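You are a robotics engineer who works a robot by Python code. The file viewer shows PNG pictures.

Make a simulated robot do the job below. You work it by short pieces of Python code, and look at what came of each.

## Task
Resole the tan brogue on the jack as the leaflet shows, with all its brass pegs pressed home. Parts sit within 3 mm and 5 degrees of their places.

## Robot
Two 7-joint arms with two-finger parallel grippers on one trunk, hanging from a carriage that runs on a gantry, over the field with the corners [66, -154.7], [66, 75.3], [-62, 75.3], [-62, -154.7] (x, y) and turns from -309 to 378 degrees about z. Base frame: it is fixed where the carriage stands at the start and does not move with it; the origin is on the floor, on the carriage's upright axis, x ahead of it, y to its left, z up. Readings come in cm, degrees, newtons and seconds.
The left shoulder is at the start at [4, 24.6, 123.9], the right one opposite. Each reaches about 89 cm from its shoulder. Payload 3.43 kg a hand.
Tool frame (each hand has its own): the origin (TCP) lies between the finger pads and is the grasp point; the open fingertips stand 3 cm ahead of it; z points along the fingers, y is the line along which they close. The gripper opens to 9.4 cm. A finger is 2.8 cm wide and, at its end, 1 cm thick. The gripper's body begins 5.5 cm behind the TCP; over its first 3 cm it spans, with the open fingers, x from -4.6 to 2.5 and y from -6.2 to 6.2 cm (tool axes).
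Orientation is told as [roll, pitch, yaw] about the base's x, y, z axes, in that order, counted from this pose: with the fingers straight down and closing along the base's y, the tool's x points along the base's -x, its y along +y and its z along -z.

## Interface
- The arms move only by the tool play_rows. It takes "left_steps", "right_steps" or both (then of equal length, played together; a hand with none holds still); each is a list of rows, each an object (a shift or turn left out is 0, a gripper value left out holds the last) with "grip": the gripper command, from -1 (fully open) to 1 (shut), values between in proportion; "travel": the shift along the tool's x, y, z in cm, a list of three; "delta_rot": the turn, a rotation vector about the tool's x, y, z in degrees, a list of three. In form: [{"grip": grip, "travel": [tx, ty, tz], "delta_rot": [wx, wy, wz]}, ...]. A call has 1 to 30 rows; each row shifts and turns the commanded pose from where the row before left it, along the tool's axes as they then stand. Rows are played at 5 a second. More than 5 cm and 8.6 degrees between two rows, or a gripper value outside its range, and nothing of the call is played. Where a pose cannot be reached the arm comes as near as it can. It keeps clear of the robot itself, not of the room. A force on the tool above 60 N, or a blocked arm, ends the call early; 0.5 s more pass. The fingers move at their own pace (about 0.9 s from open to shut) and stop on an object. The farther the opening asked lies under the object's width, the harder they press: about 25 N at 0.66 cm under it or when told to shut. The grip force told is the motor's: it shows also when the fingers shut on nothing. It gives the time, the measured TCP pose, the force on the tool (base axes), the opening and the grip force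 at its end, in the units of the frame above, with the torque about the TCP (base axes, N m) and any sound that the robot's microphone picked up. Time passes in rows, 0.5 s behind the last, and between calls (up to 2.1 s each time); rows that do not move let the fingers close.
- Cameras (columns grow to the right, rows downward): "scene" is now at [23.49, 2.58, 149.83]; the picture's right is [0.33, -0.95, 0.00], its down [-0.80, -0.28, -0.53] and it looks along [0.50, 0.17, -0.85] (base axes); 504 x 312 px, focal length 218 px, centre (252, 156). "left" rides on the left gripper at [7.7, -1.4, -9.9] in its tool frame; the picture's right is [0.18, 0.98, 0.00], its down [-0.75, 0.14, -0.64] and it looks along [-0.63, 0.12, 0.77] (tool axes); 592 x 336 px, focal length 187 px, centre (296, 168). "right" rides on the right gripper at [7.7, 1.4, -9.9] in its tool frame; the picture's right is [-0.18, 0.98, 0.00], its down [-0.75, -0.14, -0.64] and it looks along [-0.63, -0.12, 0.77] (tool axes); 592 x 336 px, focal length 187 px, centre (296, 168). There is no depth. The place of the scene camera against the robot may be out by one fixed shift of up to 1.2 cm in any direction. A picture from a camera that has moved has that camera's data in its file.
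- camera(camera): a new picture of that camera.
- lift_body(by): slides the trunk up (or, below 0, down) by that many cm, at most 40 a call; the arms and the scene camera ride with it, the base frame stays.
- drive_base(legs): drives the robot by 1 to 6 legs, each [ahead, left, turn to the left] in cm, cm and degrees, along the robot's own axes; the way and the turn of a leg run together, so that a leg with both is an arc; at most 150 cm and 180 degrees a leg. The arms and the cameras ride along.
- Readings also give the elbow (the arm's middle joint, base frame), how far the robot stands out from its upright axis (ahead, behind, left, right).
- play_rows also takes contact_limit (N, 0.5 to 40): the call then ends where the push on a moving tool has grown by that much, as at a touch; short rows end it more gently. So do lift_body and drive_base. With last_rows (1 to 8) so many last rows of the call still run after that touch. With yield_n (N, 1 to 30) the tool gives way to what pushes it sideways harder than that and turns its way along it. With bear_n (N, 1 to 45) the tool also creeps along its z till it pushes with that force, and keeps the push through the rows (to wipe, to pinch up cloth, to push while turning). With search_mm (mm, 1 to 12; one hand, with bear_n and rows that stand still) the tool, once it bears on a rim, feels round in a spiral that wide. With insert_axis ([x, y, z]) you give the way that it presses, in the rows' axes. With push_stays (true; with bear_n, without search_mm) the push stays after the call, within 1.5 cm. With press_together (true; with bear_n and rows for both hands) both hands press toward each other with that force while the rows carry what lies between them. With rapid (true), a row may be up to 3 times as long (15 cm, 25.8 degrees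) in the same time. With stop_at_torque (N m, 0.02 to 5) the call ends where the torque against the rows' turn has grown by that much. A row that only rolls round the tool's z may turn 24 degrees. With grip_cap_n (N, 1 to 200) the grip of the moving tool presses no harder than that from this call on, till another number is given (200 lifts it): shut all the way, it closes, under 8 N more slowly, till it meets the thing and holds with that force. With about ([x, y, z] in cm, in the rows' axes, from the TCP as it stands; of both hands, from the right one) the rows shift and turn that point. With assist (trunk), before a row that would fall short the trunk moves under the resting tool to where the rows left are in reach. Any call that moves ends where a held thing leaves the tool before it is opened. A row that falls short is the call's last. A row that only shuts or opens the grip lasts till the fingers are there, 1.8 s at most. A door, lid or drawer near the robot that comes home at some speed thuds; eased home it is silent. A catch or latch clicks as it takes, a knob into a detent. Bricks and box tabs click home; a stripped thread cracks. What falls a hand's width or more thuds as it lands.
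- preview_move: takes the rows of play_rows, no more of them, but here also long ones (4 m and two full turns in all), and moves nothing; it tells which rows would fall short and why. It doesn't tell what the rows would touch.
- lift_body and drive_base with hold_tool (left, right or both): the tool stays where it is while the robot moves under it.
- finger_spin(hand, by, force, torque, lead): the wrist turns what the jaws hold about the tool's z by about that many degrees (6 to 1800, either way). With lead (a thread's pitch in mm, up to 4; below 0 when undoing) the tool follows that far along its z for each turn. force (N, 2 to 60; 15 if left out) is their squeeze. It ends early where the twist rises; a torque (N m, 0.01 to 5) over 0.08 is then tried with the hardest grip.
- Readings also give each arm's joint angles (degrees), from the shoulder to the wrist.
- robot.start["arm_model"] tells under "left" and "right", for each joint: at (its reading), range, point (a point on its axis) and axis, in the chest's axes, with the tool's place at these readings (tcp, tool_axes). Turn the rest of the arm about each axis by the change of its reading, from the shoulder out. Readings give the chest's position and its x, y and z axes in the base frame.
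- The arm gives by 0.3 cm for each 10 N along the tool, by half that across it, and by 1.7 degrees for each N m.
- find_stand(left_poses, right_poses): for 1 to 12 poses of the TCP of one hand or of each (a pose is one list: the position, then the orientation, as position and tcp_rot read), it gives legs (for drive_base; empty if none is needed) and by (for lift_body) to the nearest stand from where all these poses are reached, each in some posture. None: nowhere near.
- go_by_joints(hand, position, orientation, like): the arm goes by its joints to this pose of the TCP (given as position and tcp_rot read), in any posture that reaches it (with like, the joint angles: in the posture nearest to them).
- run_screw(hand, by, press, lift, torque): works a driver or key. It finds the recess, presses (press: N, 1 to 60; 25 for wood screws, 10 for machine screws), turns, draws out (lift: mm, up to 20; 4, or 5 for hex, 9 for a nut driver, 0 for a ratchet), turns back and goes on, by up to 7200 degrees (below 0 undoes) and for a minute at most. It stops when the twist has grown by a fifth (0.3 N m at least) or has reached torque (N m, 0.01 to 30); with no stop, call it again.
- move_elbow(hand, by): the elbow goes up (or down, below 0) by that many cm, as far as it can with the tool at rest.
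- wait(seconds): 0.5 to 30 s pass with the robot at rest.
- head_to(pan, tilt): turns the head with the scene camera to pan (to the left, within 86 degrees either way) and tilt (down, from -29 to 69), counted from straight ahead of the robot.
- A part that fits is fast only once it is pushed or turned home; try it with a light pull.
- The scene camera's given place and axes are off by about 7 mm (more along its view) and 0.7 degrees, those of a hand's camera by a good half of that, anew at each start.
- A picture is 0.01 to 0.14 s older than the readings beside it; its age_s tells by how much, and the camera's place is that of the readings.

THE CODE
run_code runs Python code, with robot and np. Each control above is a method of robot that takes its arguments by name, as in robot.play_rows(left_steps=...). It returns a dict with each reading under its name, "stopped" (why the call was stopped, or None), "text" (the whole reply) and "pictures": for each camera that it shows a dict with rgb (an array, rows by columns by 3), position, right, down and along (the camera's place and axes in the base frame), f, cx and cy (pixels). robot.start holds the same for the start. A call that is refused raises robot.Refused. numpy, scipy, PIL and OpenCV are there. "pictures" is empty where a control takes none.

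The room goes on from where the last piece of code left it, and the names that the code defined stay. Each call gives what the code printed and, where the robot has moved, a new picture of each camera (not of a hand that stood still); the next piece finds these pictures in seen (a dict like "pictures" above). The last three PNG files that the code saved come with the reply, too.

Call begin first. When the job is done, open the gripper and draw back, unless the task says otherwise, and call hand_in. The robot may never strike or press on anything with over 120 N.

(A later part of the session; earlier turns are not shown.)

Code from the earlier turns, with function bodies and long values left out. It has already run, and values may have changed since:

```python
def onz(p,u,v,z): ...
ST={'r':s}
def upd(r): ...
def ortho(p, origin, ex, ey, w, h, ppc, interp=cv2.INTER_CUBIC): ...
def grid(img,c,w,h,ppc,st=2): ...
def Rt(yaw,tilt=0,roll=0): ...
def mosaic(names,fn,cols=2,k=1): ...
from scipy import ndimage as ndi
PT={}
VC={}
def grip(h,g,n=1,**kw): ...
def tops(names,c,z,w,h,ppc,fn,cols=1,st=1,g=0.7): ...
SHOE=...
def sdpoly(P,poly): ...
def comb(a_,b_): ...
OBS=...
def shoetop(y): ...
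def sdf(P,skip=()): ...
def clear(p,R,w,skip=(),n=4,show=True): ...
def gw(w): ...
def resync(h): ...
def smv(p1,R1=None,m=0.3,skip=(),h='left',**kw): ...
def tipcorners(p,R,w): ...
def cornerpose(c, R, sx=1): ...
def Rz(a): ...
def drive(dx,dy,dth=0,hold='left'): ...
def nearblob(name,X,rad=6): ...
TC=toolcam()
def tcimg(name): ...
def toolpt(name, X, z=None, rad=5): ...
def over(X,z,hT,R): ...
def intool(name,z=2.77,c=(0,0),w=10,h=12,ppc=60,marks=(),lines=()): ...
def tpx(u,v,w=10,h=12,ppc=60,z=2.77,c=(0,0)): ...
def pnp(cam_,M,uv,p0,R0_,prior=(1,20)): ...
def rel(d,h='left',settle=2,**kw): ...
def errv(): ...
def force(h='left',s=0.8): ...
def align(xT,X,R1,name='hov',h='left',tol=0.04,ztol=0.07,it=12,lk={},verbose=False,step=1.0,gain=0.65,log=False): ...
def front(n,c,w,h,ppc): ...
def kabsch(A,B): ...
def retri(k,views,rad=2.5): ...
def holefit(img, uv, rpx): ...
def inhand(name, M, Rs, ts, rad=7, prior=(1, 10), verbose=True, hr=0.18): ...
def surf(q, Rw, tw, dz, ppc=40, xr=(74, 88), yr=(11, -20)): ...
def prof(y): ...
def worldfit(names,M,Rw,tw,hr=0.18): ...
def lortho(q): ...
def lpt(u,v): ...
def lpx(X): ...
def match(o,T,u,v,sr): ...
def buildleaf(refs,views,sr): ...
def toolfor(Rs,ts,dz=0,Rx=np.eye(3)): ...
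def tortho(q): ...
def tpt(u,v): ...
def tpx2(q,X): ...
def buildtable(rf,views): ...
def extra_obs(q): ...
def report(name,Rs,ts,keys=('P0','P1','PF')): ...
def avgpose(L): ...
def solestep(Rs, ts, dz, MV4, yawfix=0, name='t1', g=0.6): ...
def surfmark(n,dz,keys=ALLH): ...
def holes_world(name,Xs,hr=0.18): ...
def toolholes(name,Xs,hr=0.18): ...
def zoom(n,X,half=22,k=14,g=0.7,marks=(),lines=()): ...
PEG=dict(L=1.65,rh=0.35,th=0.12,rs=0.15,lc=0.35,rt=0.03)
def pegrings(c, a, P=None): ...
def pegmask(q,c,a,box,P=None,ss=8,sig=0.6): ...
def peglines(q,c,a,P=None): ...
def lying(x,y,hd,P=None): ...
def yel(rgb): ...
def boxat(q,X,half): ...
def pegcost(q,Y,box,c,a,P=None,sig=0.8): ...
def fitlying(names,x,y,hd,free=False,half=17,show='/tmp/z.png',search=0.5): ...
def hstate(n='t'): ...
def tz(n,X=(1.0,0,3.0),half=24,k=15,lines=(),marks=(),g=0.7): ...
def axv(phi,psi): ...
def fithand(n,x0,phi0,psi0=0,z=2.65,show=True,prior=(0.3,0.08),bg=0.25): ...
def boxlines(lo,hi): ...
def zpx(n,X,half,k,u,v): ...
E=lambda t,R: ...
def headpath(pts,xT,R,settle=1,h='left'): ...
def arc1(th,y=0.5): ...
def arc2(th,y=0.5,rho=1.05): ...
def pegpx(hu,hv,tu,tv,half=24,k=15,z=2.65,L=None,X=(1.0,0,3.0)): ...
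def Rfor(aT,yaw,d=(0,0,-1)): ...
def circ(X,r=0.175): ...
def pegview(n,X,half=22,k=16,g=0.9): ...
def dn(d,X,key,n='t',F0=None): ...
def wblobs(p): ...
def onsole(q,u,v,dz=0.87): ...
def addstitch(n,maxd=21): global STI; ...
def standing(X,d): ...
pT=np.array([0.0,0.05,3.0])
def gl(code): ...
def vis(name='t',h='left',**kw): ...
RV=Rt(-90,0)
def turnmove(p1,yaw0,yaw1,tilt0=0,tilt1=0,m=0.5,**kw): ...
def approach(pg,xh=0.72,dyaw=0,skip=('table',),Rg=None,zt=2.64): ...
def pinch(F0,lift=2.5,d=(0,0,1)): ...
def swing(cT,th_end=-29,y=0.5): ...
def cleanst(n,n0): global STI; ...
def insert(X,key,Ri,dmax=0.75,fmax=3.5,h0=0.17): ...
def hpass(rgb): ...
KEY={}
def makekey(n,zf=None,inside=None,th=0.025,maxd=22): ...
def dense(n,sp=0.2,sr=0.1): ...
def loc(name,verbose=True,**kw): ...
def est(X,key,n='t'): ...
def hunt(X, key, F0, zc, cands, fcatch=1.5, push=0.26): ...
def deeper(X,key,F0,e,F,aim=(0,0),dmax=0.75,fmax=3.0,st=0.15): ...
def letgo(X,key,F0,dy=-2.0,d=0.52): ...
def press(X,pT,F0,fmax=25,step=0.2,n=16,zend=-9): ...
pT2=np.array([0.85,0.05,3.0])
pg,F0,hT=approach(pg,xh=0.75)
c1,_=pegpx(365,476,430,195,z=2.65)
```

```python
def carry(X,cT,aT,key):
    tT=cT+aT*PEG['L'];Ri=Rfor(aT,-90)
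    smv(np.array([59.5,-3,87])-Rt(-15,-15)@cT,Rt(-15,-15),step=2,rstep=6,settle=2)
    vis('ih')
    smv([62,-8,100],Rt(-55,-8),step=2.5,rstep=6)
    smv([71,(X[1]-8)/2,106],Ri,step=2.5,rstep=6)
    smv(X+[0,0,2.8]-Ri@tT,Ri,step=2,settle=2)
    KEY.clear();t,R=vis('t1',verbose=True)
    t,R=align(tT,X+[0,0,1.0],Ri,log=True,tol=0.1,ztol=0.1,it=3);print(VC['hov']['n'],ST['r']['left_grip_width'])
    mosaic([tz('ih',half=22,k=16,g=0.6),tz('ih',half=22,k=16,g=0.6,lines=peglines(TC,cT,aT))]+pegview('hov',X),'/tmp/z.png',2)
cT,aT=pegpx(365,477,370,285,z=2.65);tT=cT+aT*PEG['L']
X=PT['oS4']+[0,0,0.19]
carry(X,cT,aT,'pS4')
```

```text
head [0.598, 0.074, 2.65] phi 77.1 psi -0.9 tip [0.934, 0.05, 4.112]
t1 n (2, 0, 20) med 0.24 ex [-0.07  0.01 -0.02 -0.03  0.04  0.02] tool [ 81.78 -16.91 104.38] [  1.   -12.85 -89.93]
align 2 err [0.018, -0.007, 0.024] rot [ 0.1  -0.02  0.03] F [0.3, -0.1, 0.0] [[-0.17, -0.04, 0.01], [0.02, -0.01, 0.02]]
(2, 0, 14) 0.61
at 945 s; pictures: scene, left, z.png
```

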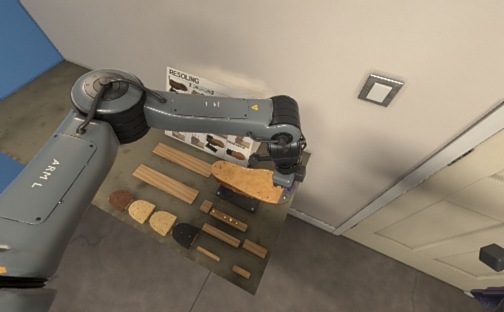

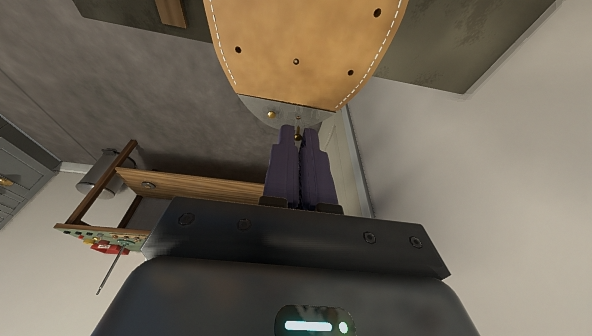

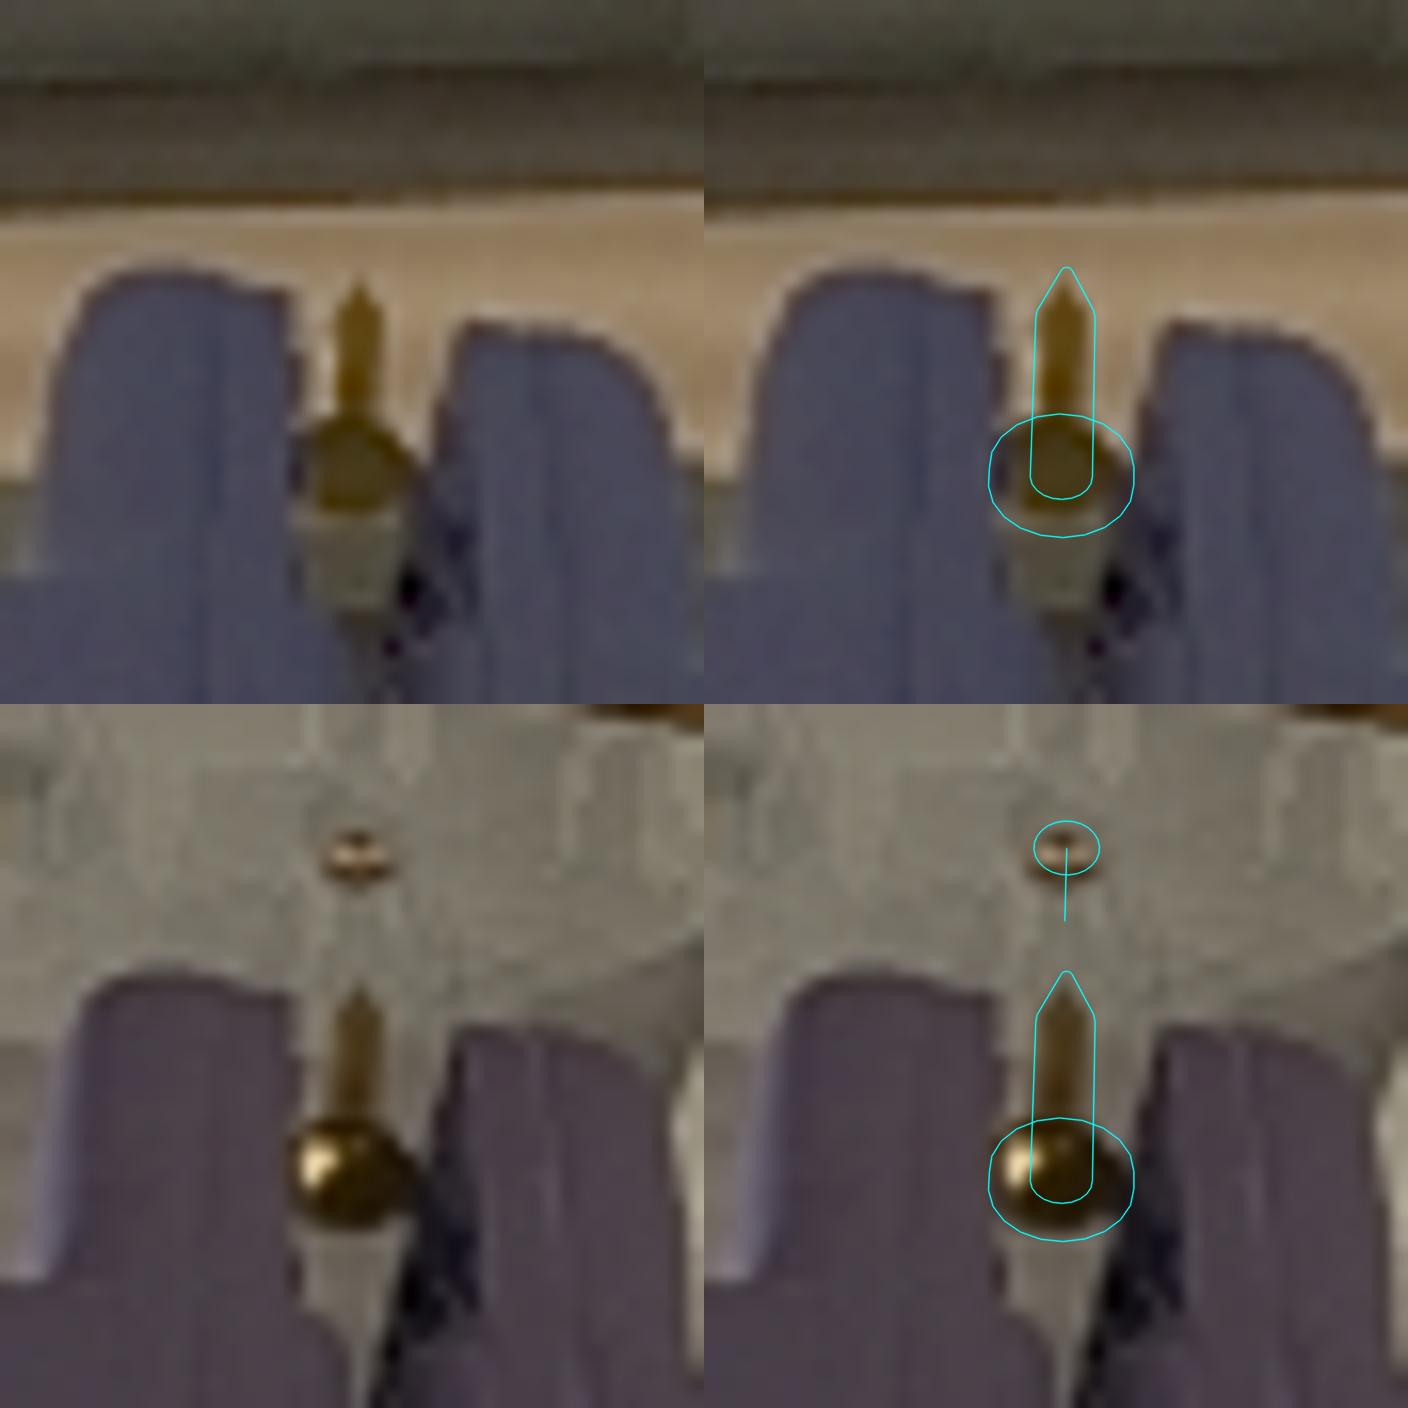

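```python
cT,aT=pegpx(357,471,360,272,half=22,k=16,z=2.65);tT=cT+aT*PEG['L'];Ri=Rfor(aT,-90)
makekey('hov')
b_=boxat(TC,[1.0,0,3.0],22);Xp=onz(VC['hov'],b_[0]+359/16,b_[1]+154/16,97.42);print(Xp-X)
X=X+0.8*(Xp-X)
t,R=align(tT,X+[0,0,0.5],Ri,log=True,tol=0.06,it=4)
e,F,F0=insert(X,'pS4',Ri,dmax=0.6,fmax=3.0)
```

```text
head [0.629, 0.067, 2.65] phi 78.5 psi -1.1 tip [0.927, 0.037, 4.12]
key points 3987
[-0.01 -0.07  0.  ]
align 1 err [0.052, -0.016, 0.022] rot [-0.26  0.11  0.02] F [-0.3, -0.1, 0.6] [[0.05, -0.02, 0.02]]
align 11 err [0.004, 0.061, 0.029] rot [-0.26  0.09  0.02] F [-0.6, 0.7, 0.9] [[0.04, -0.03, 0.05], [0.02, 0.07, -0.05], [0.01, 0.06, 0.04], [-0.08, 0.02, 0.05], [-0.08, 0.02, 0.04], [0.01, 0.08, -0.06], [-0.06, -0.1, 0.02], [0.0, 0.07, 0.03], [0.01, 0.07, 0.03], [0.01, 0.07, 0.03], [0.0, 0.06, 0.03]]
tip-hole [0.04, -0.036, -0.271] F [-0.21 -0.09  1.15] w 0.61 (2, 0, 15, 3966, 0.67) None
tip-hole [0.133, -0.03, -0.392] F [-0.42 -0.34  3.58] w 0.61 (2, 0, 13, 3942, 0.64) None
at 954 s; pictures: scene, left, z.png
```

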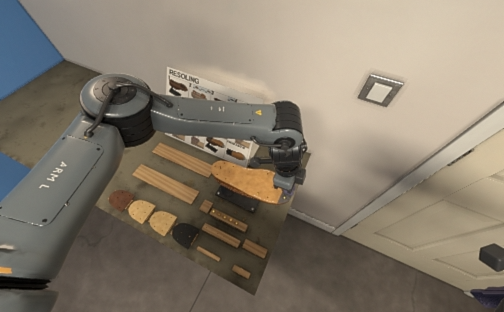

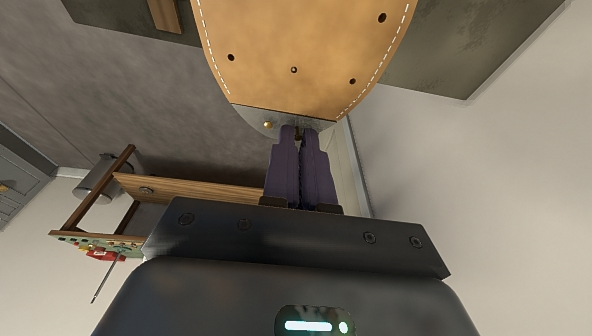

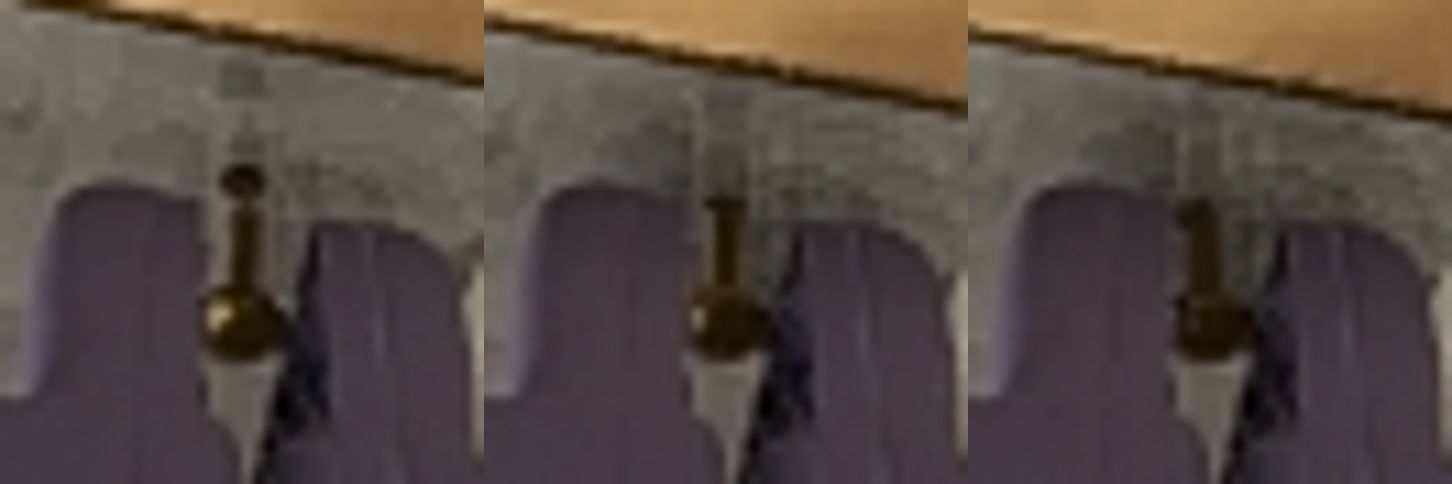

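```python
ims=[]
for i in range(4):
    e,F=dn([-e[0]*.8,-e[1]*.5,-0.05 if F[2]<3 else 0.0],X,'pS4','t',F0);ims.append(pegview('t',X,k=11)[0])
    if abs(e[0])<0.05 and abs(e[1])<0.06 and (F[2]>3 or e[2]<-0.55): break
mosaic(ims[-3:],'/tmp/z.png',3)
```

```text
tip-hole [0.06, -0.009, -0.403] F [ 0.57 -0.84  2.57] w 0.61 (2, 0, 14, 3917, 0.67) None
tip-hole [-0.018, -0.012, -0.426] F [0.81 0.37 2.79] w 0.61 (2, 0, 15, 3923, 0.7) None
tip-hole [-0.032, -0.018, -0.432] F [ 0.56 -0.07  2.64] w 0.61 (2, 0, 15, 3933, 0.69) None
tip-hole [-0.082, -0.069, -0.481] F [ 0.55 -0.21  4.06] w 0.61 (2, 0, 13, 3927, 0.7) None
at 960 s; pictures: scene, z.png
```

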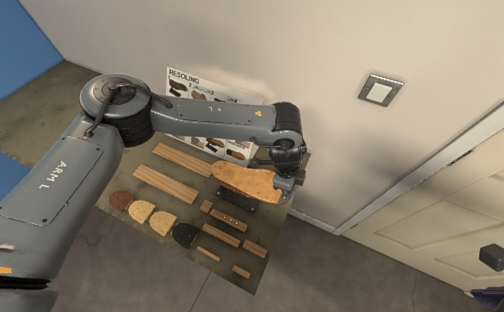

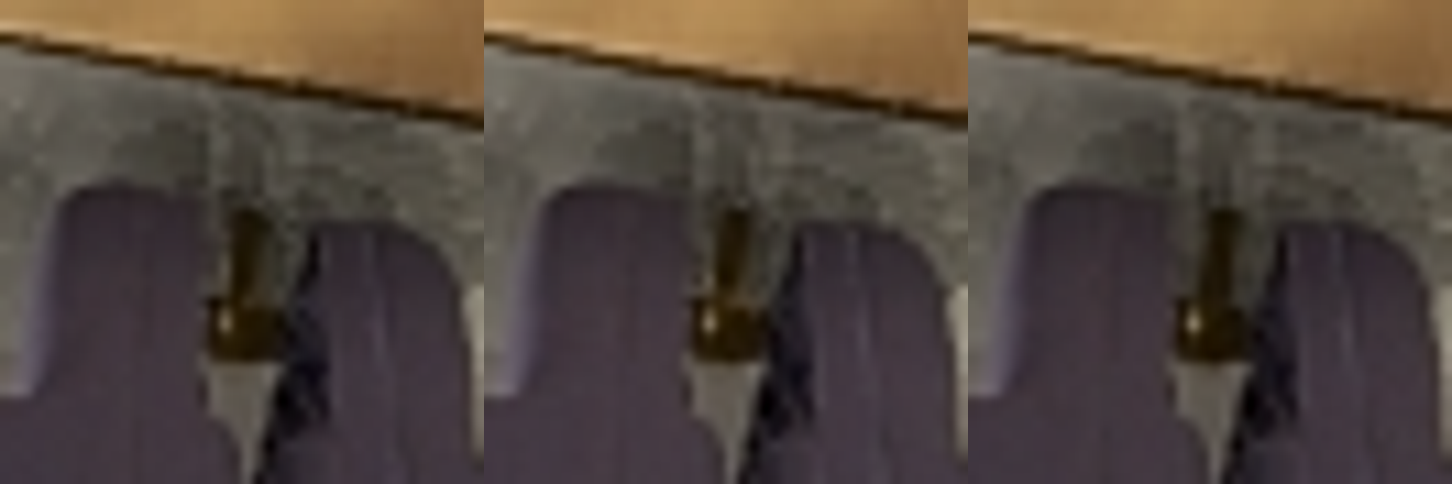

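```python
e,F=dn([0.06,0.045,0],X,'pS4','t',F0)
letgo(X,'pS4',F0,dy=-1.0,d=0.45)
```

```text
tip-hole [0.018, -0.067, -0.521] F [-0.28 -0.64  4.79] w 0.61 (2, 0, 15, 3923, 0.71) None
1.71 [ 0.52 -0.04 -0.09]
t n (3, 0, 17) med 0.28 ex [-0.05  0.    0.09 -0.04  0.02  0.08] tool [ 81.73 -17.79 102.97] [  0.03  -0.19 -89.88]
at 965 s; pictures: scene, left, z.png
```

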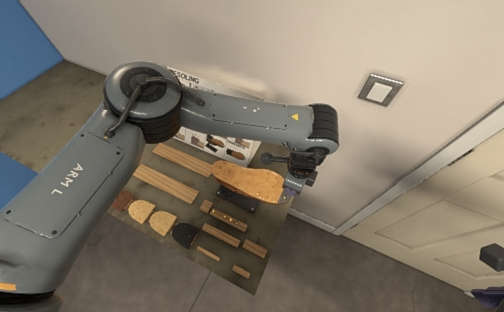

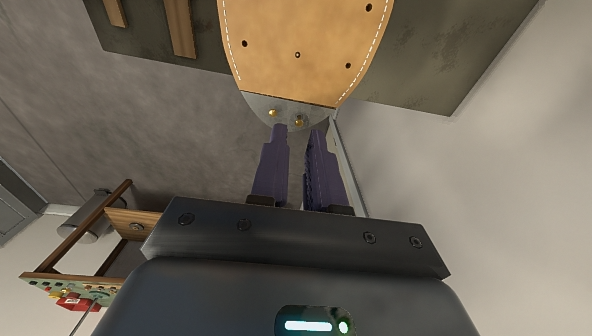

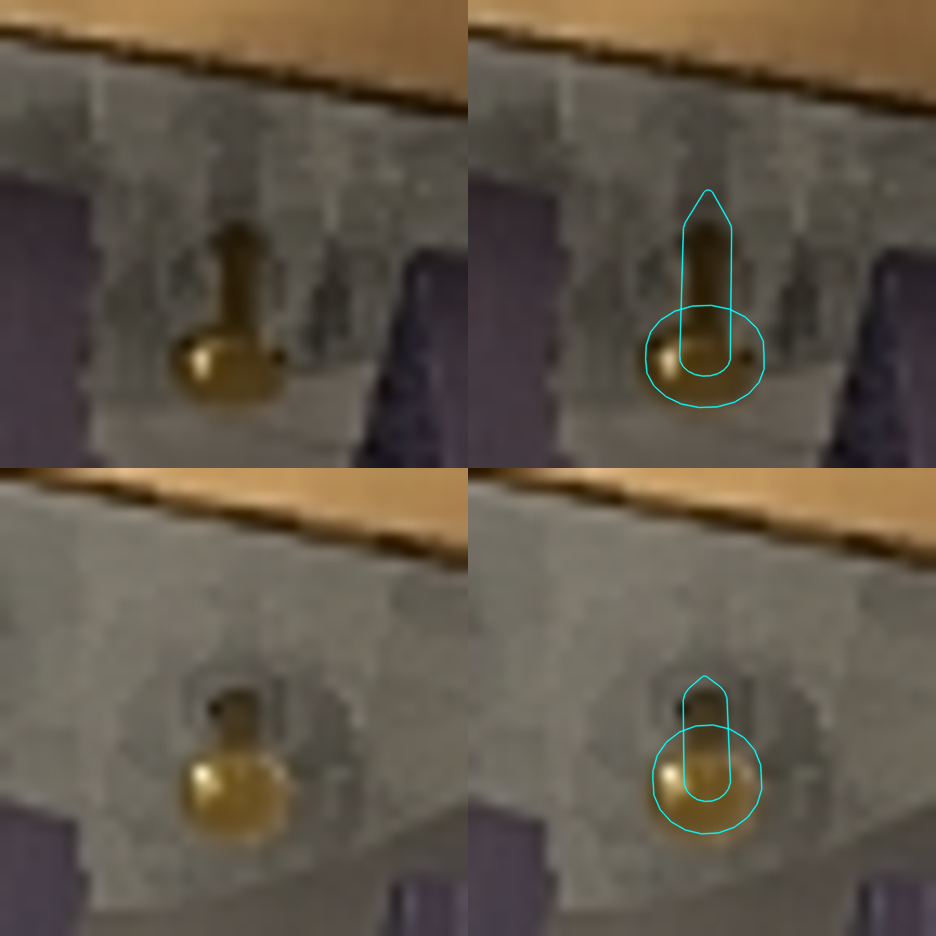

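```python
grip('left',1)
smv(X+[0,0,2.0]-RV@pT2,RV,step=1.5)
t,R=align(pT2,X+[-0.04,-0.1,1.4],RV,tol=0.06,log=True)
F0=force()
Xs=X+[0,-0.1,0]
e,F=press(Xs,pT2,F0,fmax=1.2,step=0.1,n=6)
rel([0,0.15,-0.03],n=2);print(force(s=0.5)-F0)
Xs=X+[0,0.05,0]
e,F=press(Xs,pT2,F0,fmax=21,step=0.16)
```

```text
align 1 err [0.013, 0.048, -0.068] rot [-0.11 -0.11  0.08] F [-0.3, -0.4, 0.6] [[0.01, 0.05, -0.07]]
tips-hole [-0.03, 0.04, 1.24] F [-0.2, 0.1, -0.2]  
tips-hole [0.01, 0.06, 1.22] F [-0.2, 0.4, 1.8]  
[-0.14  0.51  2.26]
tips-hole [-0.02, 0.09, 1.18] F [0.4, 0.6, 4.2]  
tips-hole [-0.01, 0.08, 1.0] F [0.1, 0.6, 3.5]  
tips-hole [0.04, 0.1, 0.88] F [-0.9, -0.0, 5.8]  
tips-hole [0.02, 0.05, 0.75] F [-0.8, 1.2, 9.3]  
tips-hole [0.03, 0.05, 0.71] F [-1.2, 1.2, 10.3]  
tips-hole [0.07, 0.02, 0.63] F [-2.7, 1.9, 13.7]  
tips-hole [0.05, 0.09, 0.4] F [-1.5, 1.3, 11.5]  ['heard: snap']
tips-hole [0.02, 0.08, 0.23] F [-0.2, 2.0, 10.9]  
tips-hole [0.06, 0.07, 0.17] F [-2.6, 3.5, 14.9]  
tips-hole [0.02, 0.06, 0.19] F [-3.3, 2.0, 17.3]  
tips-hole [0.04, 0.07, 0.2] F [-3.7, 1.7, 19.6]  
tips-hole [0.03, 0.07, 0.2] F [-4.7, 2.0, 23.9]
at 979 s; pictures: scene, left
```

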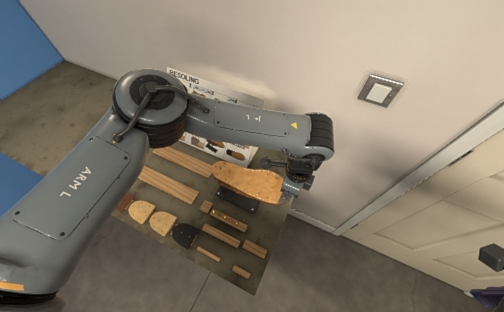

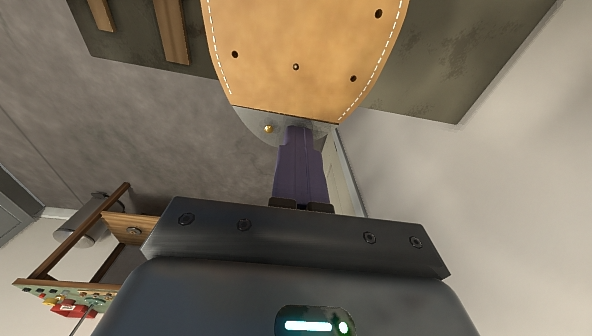

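```python
r=rel([0,0,2.4],n=4);resync('left')
vis('t0',verbose=True)
X4=X.copy();X=PT['oS5']+[0,-0.02,0.19]
smv(X+[0,0,1.2]-RV@pT2,RV,step=1.5)
t,R=align(pT2,X+[-0.04,0,0.7],RV,tol=0.07,log=True,it=5)
F0=force()
e,F=press(X,pT2,F0,fmax=21,step=0.16)
r=rel([0,0,2.6],n=4);resync('left')
smv((X+X4)/2+[0,-2.0,2.6]-Rt(-90,-20)@pT,Rt(-90,-20),step=1.5,settle=2)
vis('t',verbose=True)
Xm=(X+X4)/2
mosaic([zoom('t',Xm,half=36,k=10,g=0.8)[0],zoom('t',Xm,half=36,k=10,g=0.8,lines=peglines(VC['t'],*standing(X,1.39))+peglines(VC['t'],*standing(X4,1.39)))[0]],'/tmp/z.png',2)
```

```text
t0 n (3, 0, 19) med 0.3 ex [-0.08 -0.02  0.05 -0.04  0.04  0.11] tool [ 81.73 -17.5  102.02] [ -0.1    0.14 -89.85]
align 3 err [-0.008, 0.051, 0.075] rot [0.21 0.07 0.44] F [0.3, 0.4, -0.2] [[0.13, 0.0, -0.05], [-0.14, 0.01, 0.07], [-0.01, 0.05, 0.07]]
tips-hole [-0.01, -0.05, 0.54] F [0.2, -0.1, 0.3]  
tips-hole [-0.03, -0.06, 0.44] F [0.4, 0.6, 2.2]  
tips-hole [-0.02, -0.07, 0.42] F [-2.0, 2.3, 8.4]  
tips-hole [-0.01, -0.07, 0.42] F [-1.9, 1.5, 10.5]  
tips-hole [-0.02, -0.04, 0.32] F [-1.9, 1.6, 11.4]  ['heard: snap']
tips-hole [-0.03, -0.06, 0.19] F [-1.5, 1.9, 12.9]  
tips-hole [-0.05, -0.05, 0.21] F [-2.8, 2.2, 17.6]  
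tips-hole [-0.05, -0.06, 0.2] F [-3.3, 2.5, 19.0]  
tips-hole [-0.04, -0.05, 0.2] F [-4.1, 2.5, 22.2]  
t n (2, 0, 11) med 0.3 ex [-0.04 -0.07  0.04 -0.09  0.09  0.32] tool [ 80.57 -17.78 102.72] [  0.08 -19.98 -89.65]
at 992 s; pictures: scene, left, z.png
```

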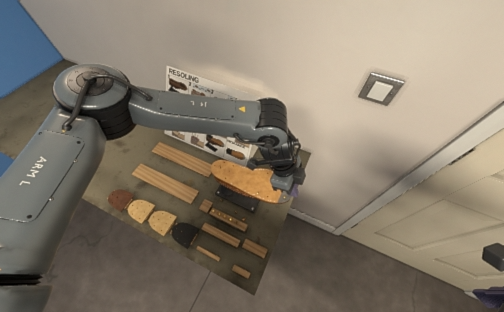

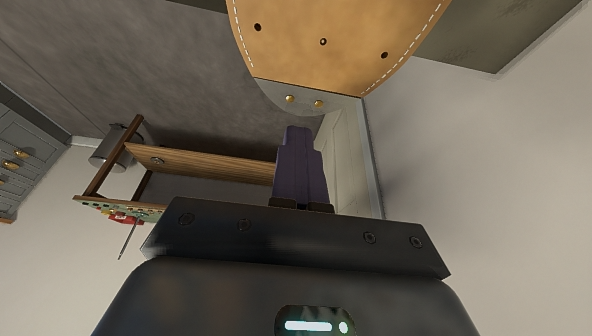

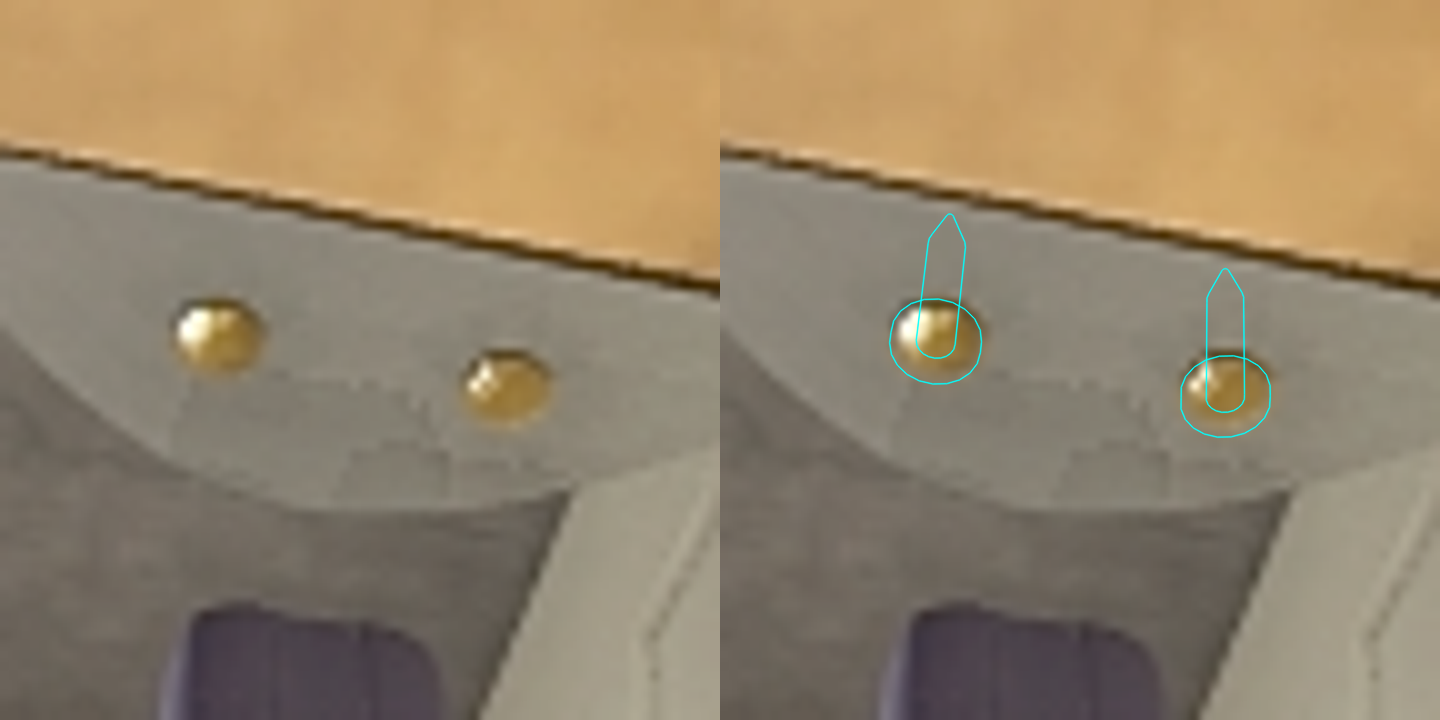

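```python
SOUNDS=[]
upd0=upd if 'upd0' not in globals() else upd0
def upd(r):
    for l in r['text'].split('\n'):
        if 'heard' in l.lower(): SOUNDS.append((r.get('time_s'),l));print('  **',r.get('time_s'),l)
    return upd0(r)
KEY.clear()
smv([74,-14,106],Rt(-70,-5),step=3)
smv([70,-8,104],Rt(-10,0),step=3)
grip('left',gw(1.3))
smv([72.5,-6,103],Rt(-10,10),step=3,settle=3)
vis('a4',verbose=True)
smv([70,-6,103],Rt(-10,0),step=3)
smv([71.5,-6,92],Rt(-10,-6),step=3,settle=3)
vis('a5',verbose=True)
P5=fitlying(['a4'],72.1,-5.95,-18,show='/tmp/z1.png',search=0.2)
tops(['a4','a5'],[73,-4],80.2,12,8,80,'/tmp/z.png')
c,a_=lying(*P5)
for yaw in (-5,-12,-18):
  for tl in (-3,-6,-9):
    for xh in (0.6,0.9):
        R_=Rt(yaw,tl);print(yaw,tl,xh,end=' ');clear(c-R_@np.array([xh,0,2.7]),R_,1.4,skip=('table',),n=3)
```

```text
a4 n (13, 26, 9) med 0.08 ex [ 0.03  0.1   0.04 -0.    0.07  0.02] tool [ 72.73  -6.15 102.87] [-0.43  9.89 -9.9 ]
left t 999.9 pos [71.48, -5.55, 91.98] rot [-0.3, -6.1, -9.9] F [0.1, 0.3, 0.0] T [0.0, 0.0, 0.0] w 1.29 g 0.1 stop None
    cmd [71.5 -6.  92. ] meas-cmd [-0.02  0.45 -0.02] rot err 0.32 q [88.9, 33.0, -121.1, 108.9, -56.8, -16.0, 152.5]
a5 n (1, 25, 0) med 0.04 ex [ 0.   -0.02 -0.04 -0.02  0.01 -0.02] tool [71.53 -5.63 91.96] [-0.31 -6.13 -9.94]
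peg head [72.055, -5.935, 80.355] hd -20.5 [] cost 0.287
-5 -3 0.6 [(-1.22, 'body', 'shoe'), (0.09, 'wrist', 'shoe'), (0.33, 'fingers', 'lrack')]
-5 -3 0.9 [(-1.52, 'body', 'shoe'), (-0.07, 'wrist', 'shoe'), (0.62, 'fingers', 'lrack')]
-5 -6 0.6 [(-0.79, 'body', 'shoe'), (0.18, 'fingers', 'lrack'), (0.98, 'wrist', 'shoe')]
-5 -6 0.9 [(-1.08, 'body', 'shoe'), (0.48, 'fingers', 'lrack'), (0.69, 'wrist', 'shoe')]
-5 -9 0.6 [(-0.31, 'body', 'shoe'), (0.05, 'fingers', 'lrack'), (0.98, 'fingers', 'lpegs')]
-5 -9 0.9 [(-0.61, 'body', 'shoe'), (0.34, 'fingers', 'lrack'), (1.28, 'fingers', 'lpegs')]
-12 -3 0.6 [(-1.4, 'body', 'shoe'), (0.09, 'wrist', 'shoe'), (0.14, 'fingers', 'lrack')]
-12 -3 0.9 [(-1.7, 'body', 'shoe'), (-0.11, 'wrist', 'shoe'), (0.43, 'fingers', 'lrack')]
-12 -6 0.6 [(-0.94, 'body', 'shoe'), (0.02, 'fingers', 'lrack'), (0.94, 'wrist', 'shoe')]
-12 -6 0.9 [(-1.23, 'body', 'shoe'), (0.29, 'fingers', 'lrack'), (0.64, 'wrist', 'shoe')]
-12 -9 0.6 [(-0.46, 'body', 'shoe'), (-0.09, 'fingers', 'lrack'), (1.09, 'fingers', 'lpegs')]
-12 -9 0.9 [(-0.75, 'body', 'shoe'), (0.15, 'fingers', 'lrack'), (1.38, 'fingers', 'lpegs')]
-18 -3 0.6 [(-1.66, 'body', 'shoe'), (-0.01, 'fingers', 'lrack'), (0.06, 'wrist', 'shoe')]
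-18 -3 0.9 [(-1.93, 'body', 'shoe'), (-0.09, 'wrist', 'shoe'), (0.27, 'fingers', 'lrack')]
-18 -6 0.6 [(-1.21, 'body', 'shoe'), (-0.13, 'fingers', 'lrack'), (0.94, 'wrist', 'shoe')]
-18 -6 0.9 [(-1.5, 'body', 'shoe'), (0.14, 'fingers', 'lrack'), (0.65, 'wrist', 'shoe')]
-18 -9 0.6 [(-0.74, 'body', 'shoe'), (-0.24, 'fingers', 'lrack'), (1.2, 'fingers', 'lpegs')]
-18 -9 0.9 [(-1.03, 'body', 'shoe'), (0.01, 'fingers', 'lrack'), (1.3, 'fingers', 'jack')]
at 1000 s; pictures: scene, left, z1.png, z.png
```

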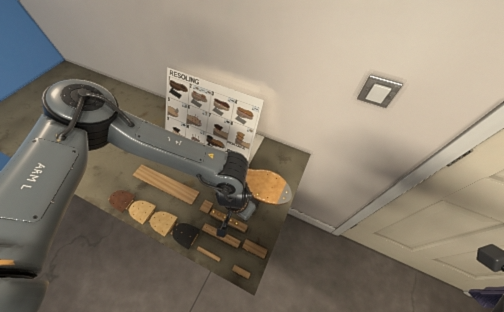

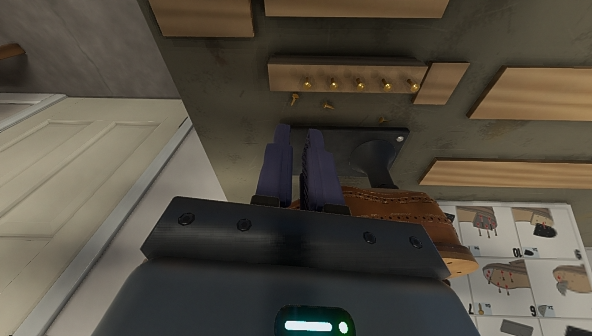

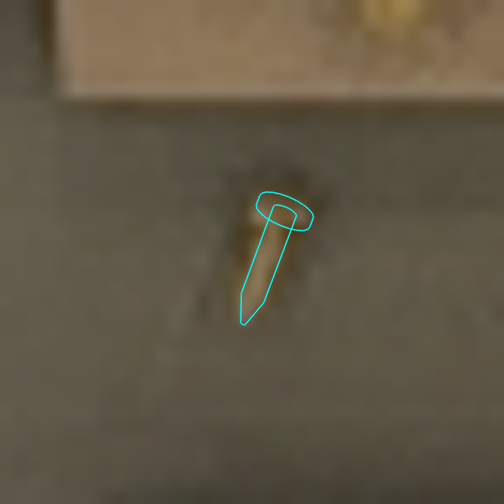

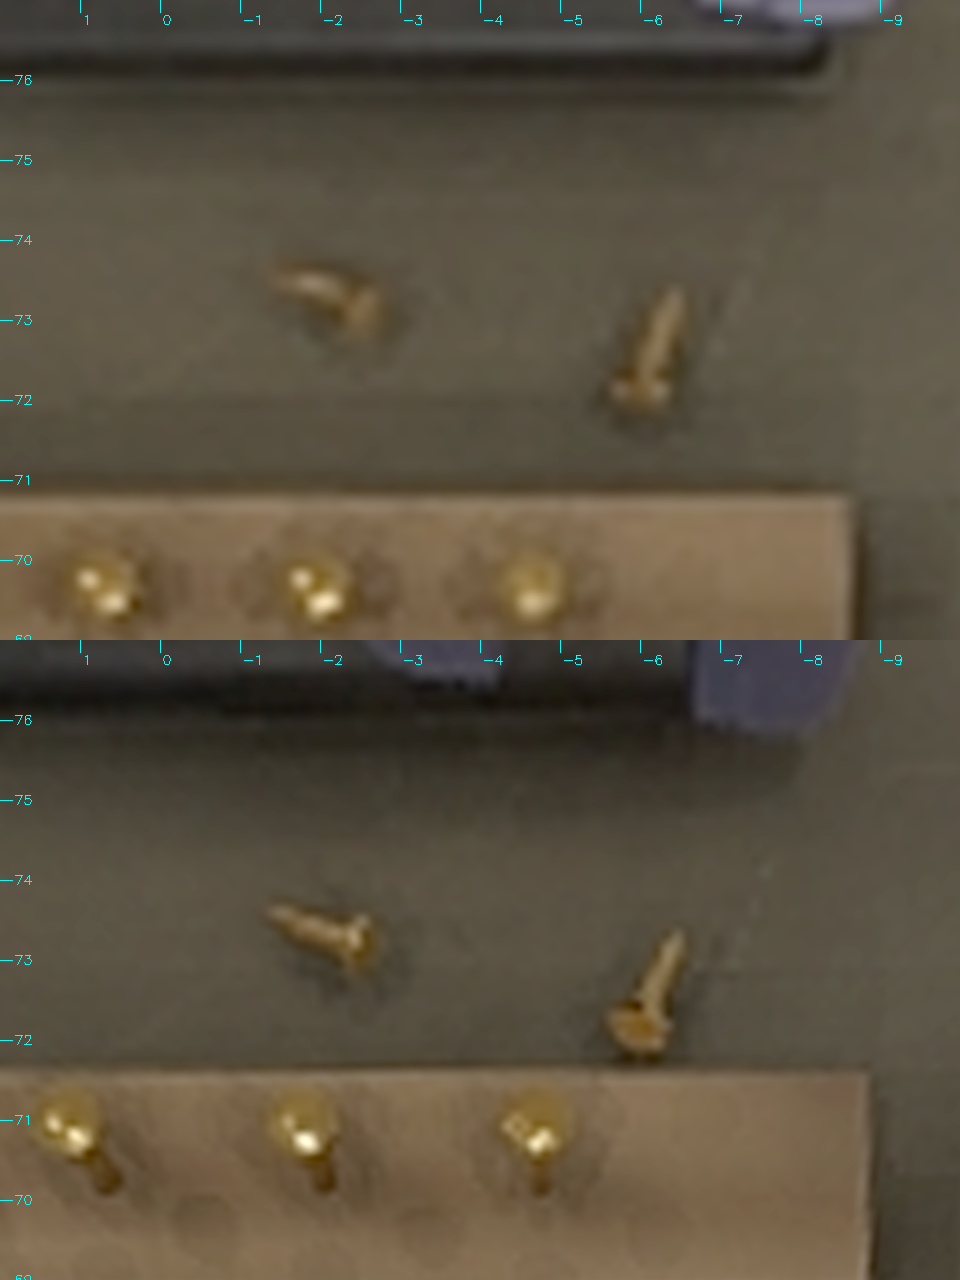

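```python
smv([70,-6,100],Rt(-10,-20),step=3)
for n,y in (('u1',-10),('u2',-4),('u3',3)):
    smv([71,y,99.5],Rt(-12,-45),step=3,settle=3);vis(n,verbose=True)
mosaic([grid(front(n,[76.8,-3,92],26,12,45),[0,0],26,12,45,100) if False else front(n,[76.8,-3,92],26,12,45) for n in('u1','u2','u3')],'/tmp/z.png',1)
```

```text
u1 n (0, 44, 2) med 0.06 ex [-0.    0.    0.01  0.05 -0.   -0.04] tool [ 70.89 -10.25  99.62] [ -0.3  -45.15 -11.7 ]
u2 n (1, 51, 5) med 0.06 ex [-0.01 -0.03  0.07 -0.02 -0.06 -0.06] tool [70.97 -3.99 99.72] [ -0.39 -45.17 -11.67]
u3 n (0, 46, 0) med 0.03 ex [-0.    0.01 -0.    0.01  0.    0.01] tool [70.98  3.04 99.19] [  0.17 -44.88 -12.09]
at 1006 s; pictures: scene, left, z.png
```

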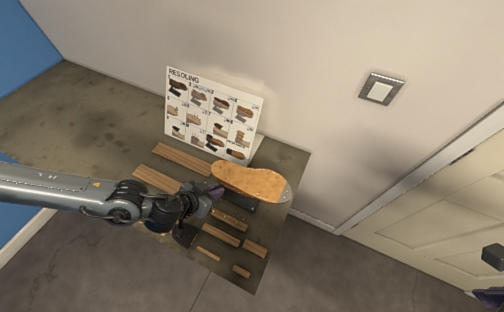

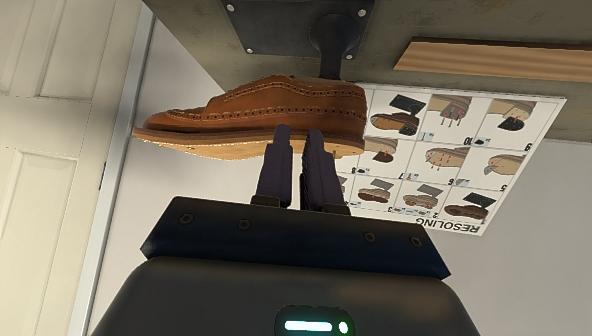

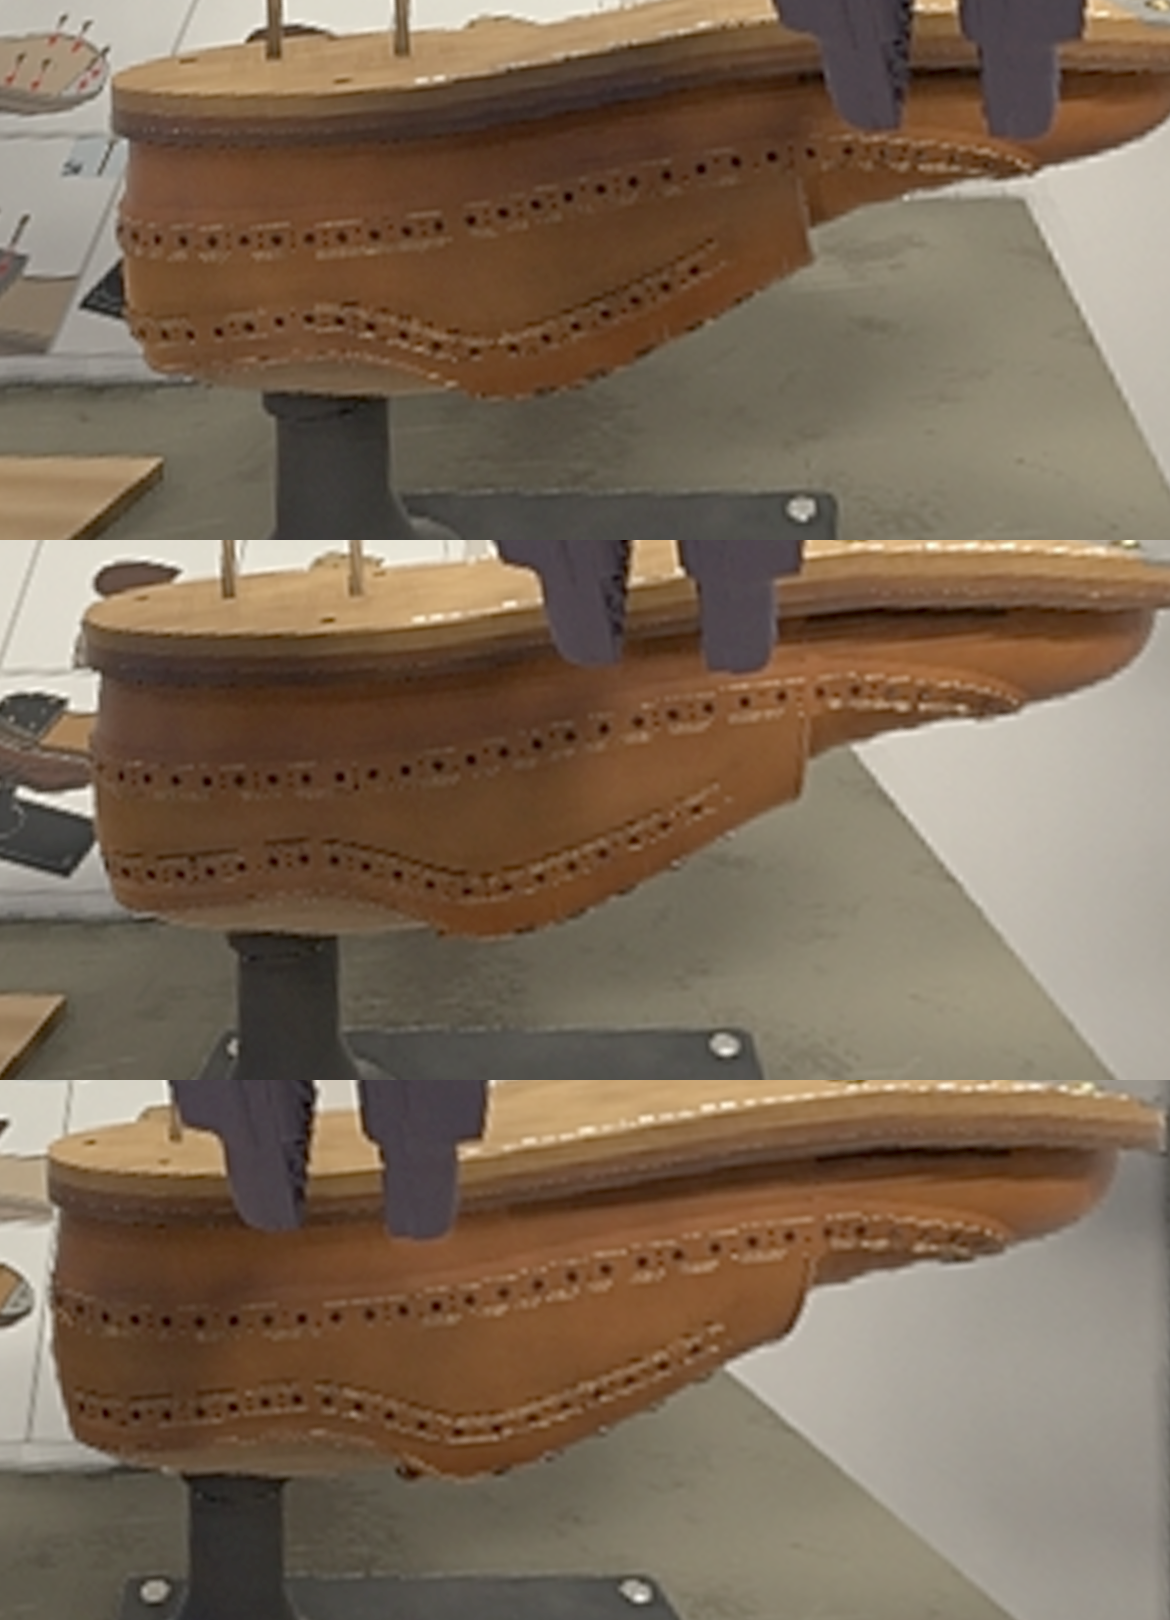

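```python
xs_=np.arange(75.2,79.6,0.05);S_=[]
for x_ in xs_:
    ims=[]
    for n in('u1','u2','u3'):
        g=ortho(VC[n],[x_,-3,92],[0,-1,0],[0,0,-1],26,12,15).astype(np.float32).mean(2);g=np.log(g+15);ims.append(ndi.gaussian_filter(g,1)-ndi.gaussian_filter(g,3.5))
    w=lambda a:ndi.uniform_filter(a,(15,37))
    S_.append(sum(w(ims[i]*ims[j])/np.sqrt(w(ims[i]**2)*w(ims[j]**2)+1e-8) for i,j in((0,1),(1,2),(0,2)))/3)
S_=np.array(S_);best=xs_[S_.argmax(0)];sc=S_.max(0)
ys_=[7,5,3,1,-1,-3,-5,-7,-9,-11];print('z   ',*['%5d'%y for y in ys_])
for z_ in np.arange(96.5,88,-0.75):
    print('%.1f'%z_,*[('%5.1f'%best[int((98-z_)*15),int((10-y)*15)] if sc[int((98-z_)*15),int((10-y)*15)]>0.7 else '    .') for y in ys_])
```

```text
z        7     5     3     1    -1    -3    -5    -7    -9   -11
96.5     .     .     .     .     .     .     .  75.2     .  75.9
95.8  77.8     .     .     .     .     .  75.4     .     .  77.5
95.0  78.2     .     .     .  76.3     .     .  76.3  76.4  76.6
94.2     .     .     .     .     .  76.6  76.4  76.3     .  76.9
93.5     .     .  75.2     .  76.8  76.6  76.2     .     .  78.1
92.8     .  77.1  77.0  76.9  76.8  76.7  76.7     .     .  78.2
92.0  79.5  79.4  79.3     .     .     .  76.9     .     .     .
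91.2  79.5  79.5  79.3     .     .  77.1     .     .     .     .
90.5     .  77.3  77.2  77.2  77.2  77.2     .     .  78.8     .
89.8     .     .     .     .  77.3     .     .     .     .     .
89.0     .  78.1     .     .     .     .  78.6     .     .     .
88.2     .  79.3  78.9     .  78.2     .  79.0     .     .     .
at 1006 s; pictures: none, as the robot has not moved
```

```python
sdf0=sdf if 'sdf0' not in globals() else sdf0
def sdf(P,skip=()):
    out=sdf0(P,skip)
    if 'shoe' in out:
        bot=np.interp(P[:,1],[-18.5,-12,-6,-2,10],[93,91,88,86.5,87]);ins=np.interp(prof(P[:,1])-P[:,2],[1,2.3,4.6,6.5],[0,0.35,0.6,0.9])
        out['shoe']=comb(sdpoly(P[:,:2],SHOE)+ins,np.maximum(P[:,2]-shoetop(P[:,1]),bot-P[:,2]))
    return out
P5=(72.1,-5.96,-20);c,a_=lying(*P5);Rp=Rt(-6,-8.5);x5=np.array([0.88,0.04,2.72]);p5=c-Rp@x5
way=[p5+[-1.6,0,9],p5+[-0.9,0,4.5],p5+[-0.15,0,2.4],p5+[0,0,1.2],p5]
for p_ in way: print(p_,end=' ');clear(p_,Rp,1.35,skip=('table',),n=3)
smv([69.5,-4,98],Rt(-6,-20),step=3)
smv(way[0],Rp,step=2,settle=2);t,R=vis('t0',verbose=True)
smv(way[1],Rp,step=1,m=0.2,settle=2);t,R=vis('t1',verbose=True)
print(force())
mosaic([zoom(n,c+[0.5,0,0],half=26,k=14,lines=peglines(VC[n],c,a_)+boxlines(*OBS['lrack']))[0] for n in('t0','t1')],'/tmp/z.png',2)
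```

```text
[70.96 -6.05 92.18] [(1.13, 'body', 'shoe'), (3.68, 'fingers', 'shoe'), (4.62, 'fingers', 'lpegs')]
[71.66 -6.05 87.68] [(0.44, 'body', 'shoe'), (1.1, 'fingers', 'lpegs'), (1.6, 'fingers', 'lrack')]
[72.41 -6.05 85.58] [(0.02, 'body', 'shoe'), (0.57, 'fingers', 'lrack'), (1.44, 'wrist', 'shoe')]
[72.56 -6.05 84.38] [(0.08, 'body', 'shoe'), (0.55, 'fingers', 'lrack'), (1.29, 'wrist', 'shoe')]
[72.56 -6.05 83.18] [(0.18, 'body', 'shoe'), (0.36, 'fingers', 'lrack'), (1.34, 'fingers', 'lpegs')]
t0 n (4, 16, 0) med 0.04 ex [ 0.07  0.02  0.03  0.06 -0.09  0.  ] tool [70.89 -5.86 92.22] [-0.26 -8.58 -6.09]
t1 n (1, 19, 0) med 0.05 ex [-0.01 -0.05  0.01  0.03 -0.03 -0.03] tool [71.62 -6.17 87.64] [-0.24 -8.55 -6.09]
[0.2  0.17 0.04]
at 1011 s; pictures: scene, left, z.png
```

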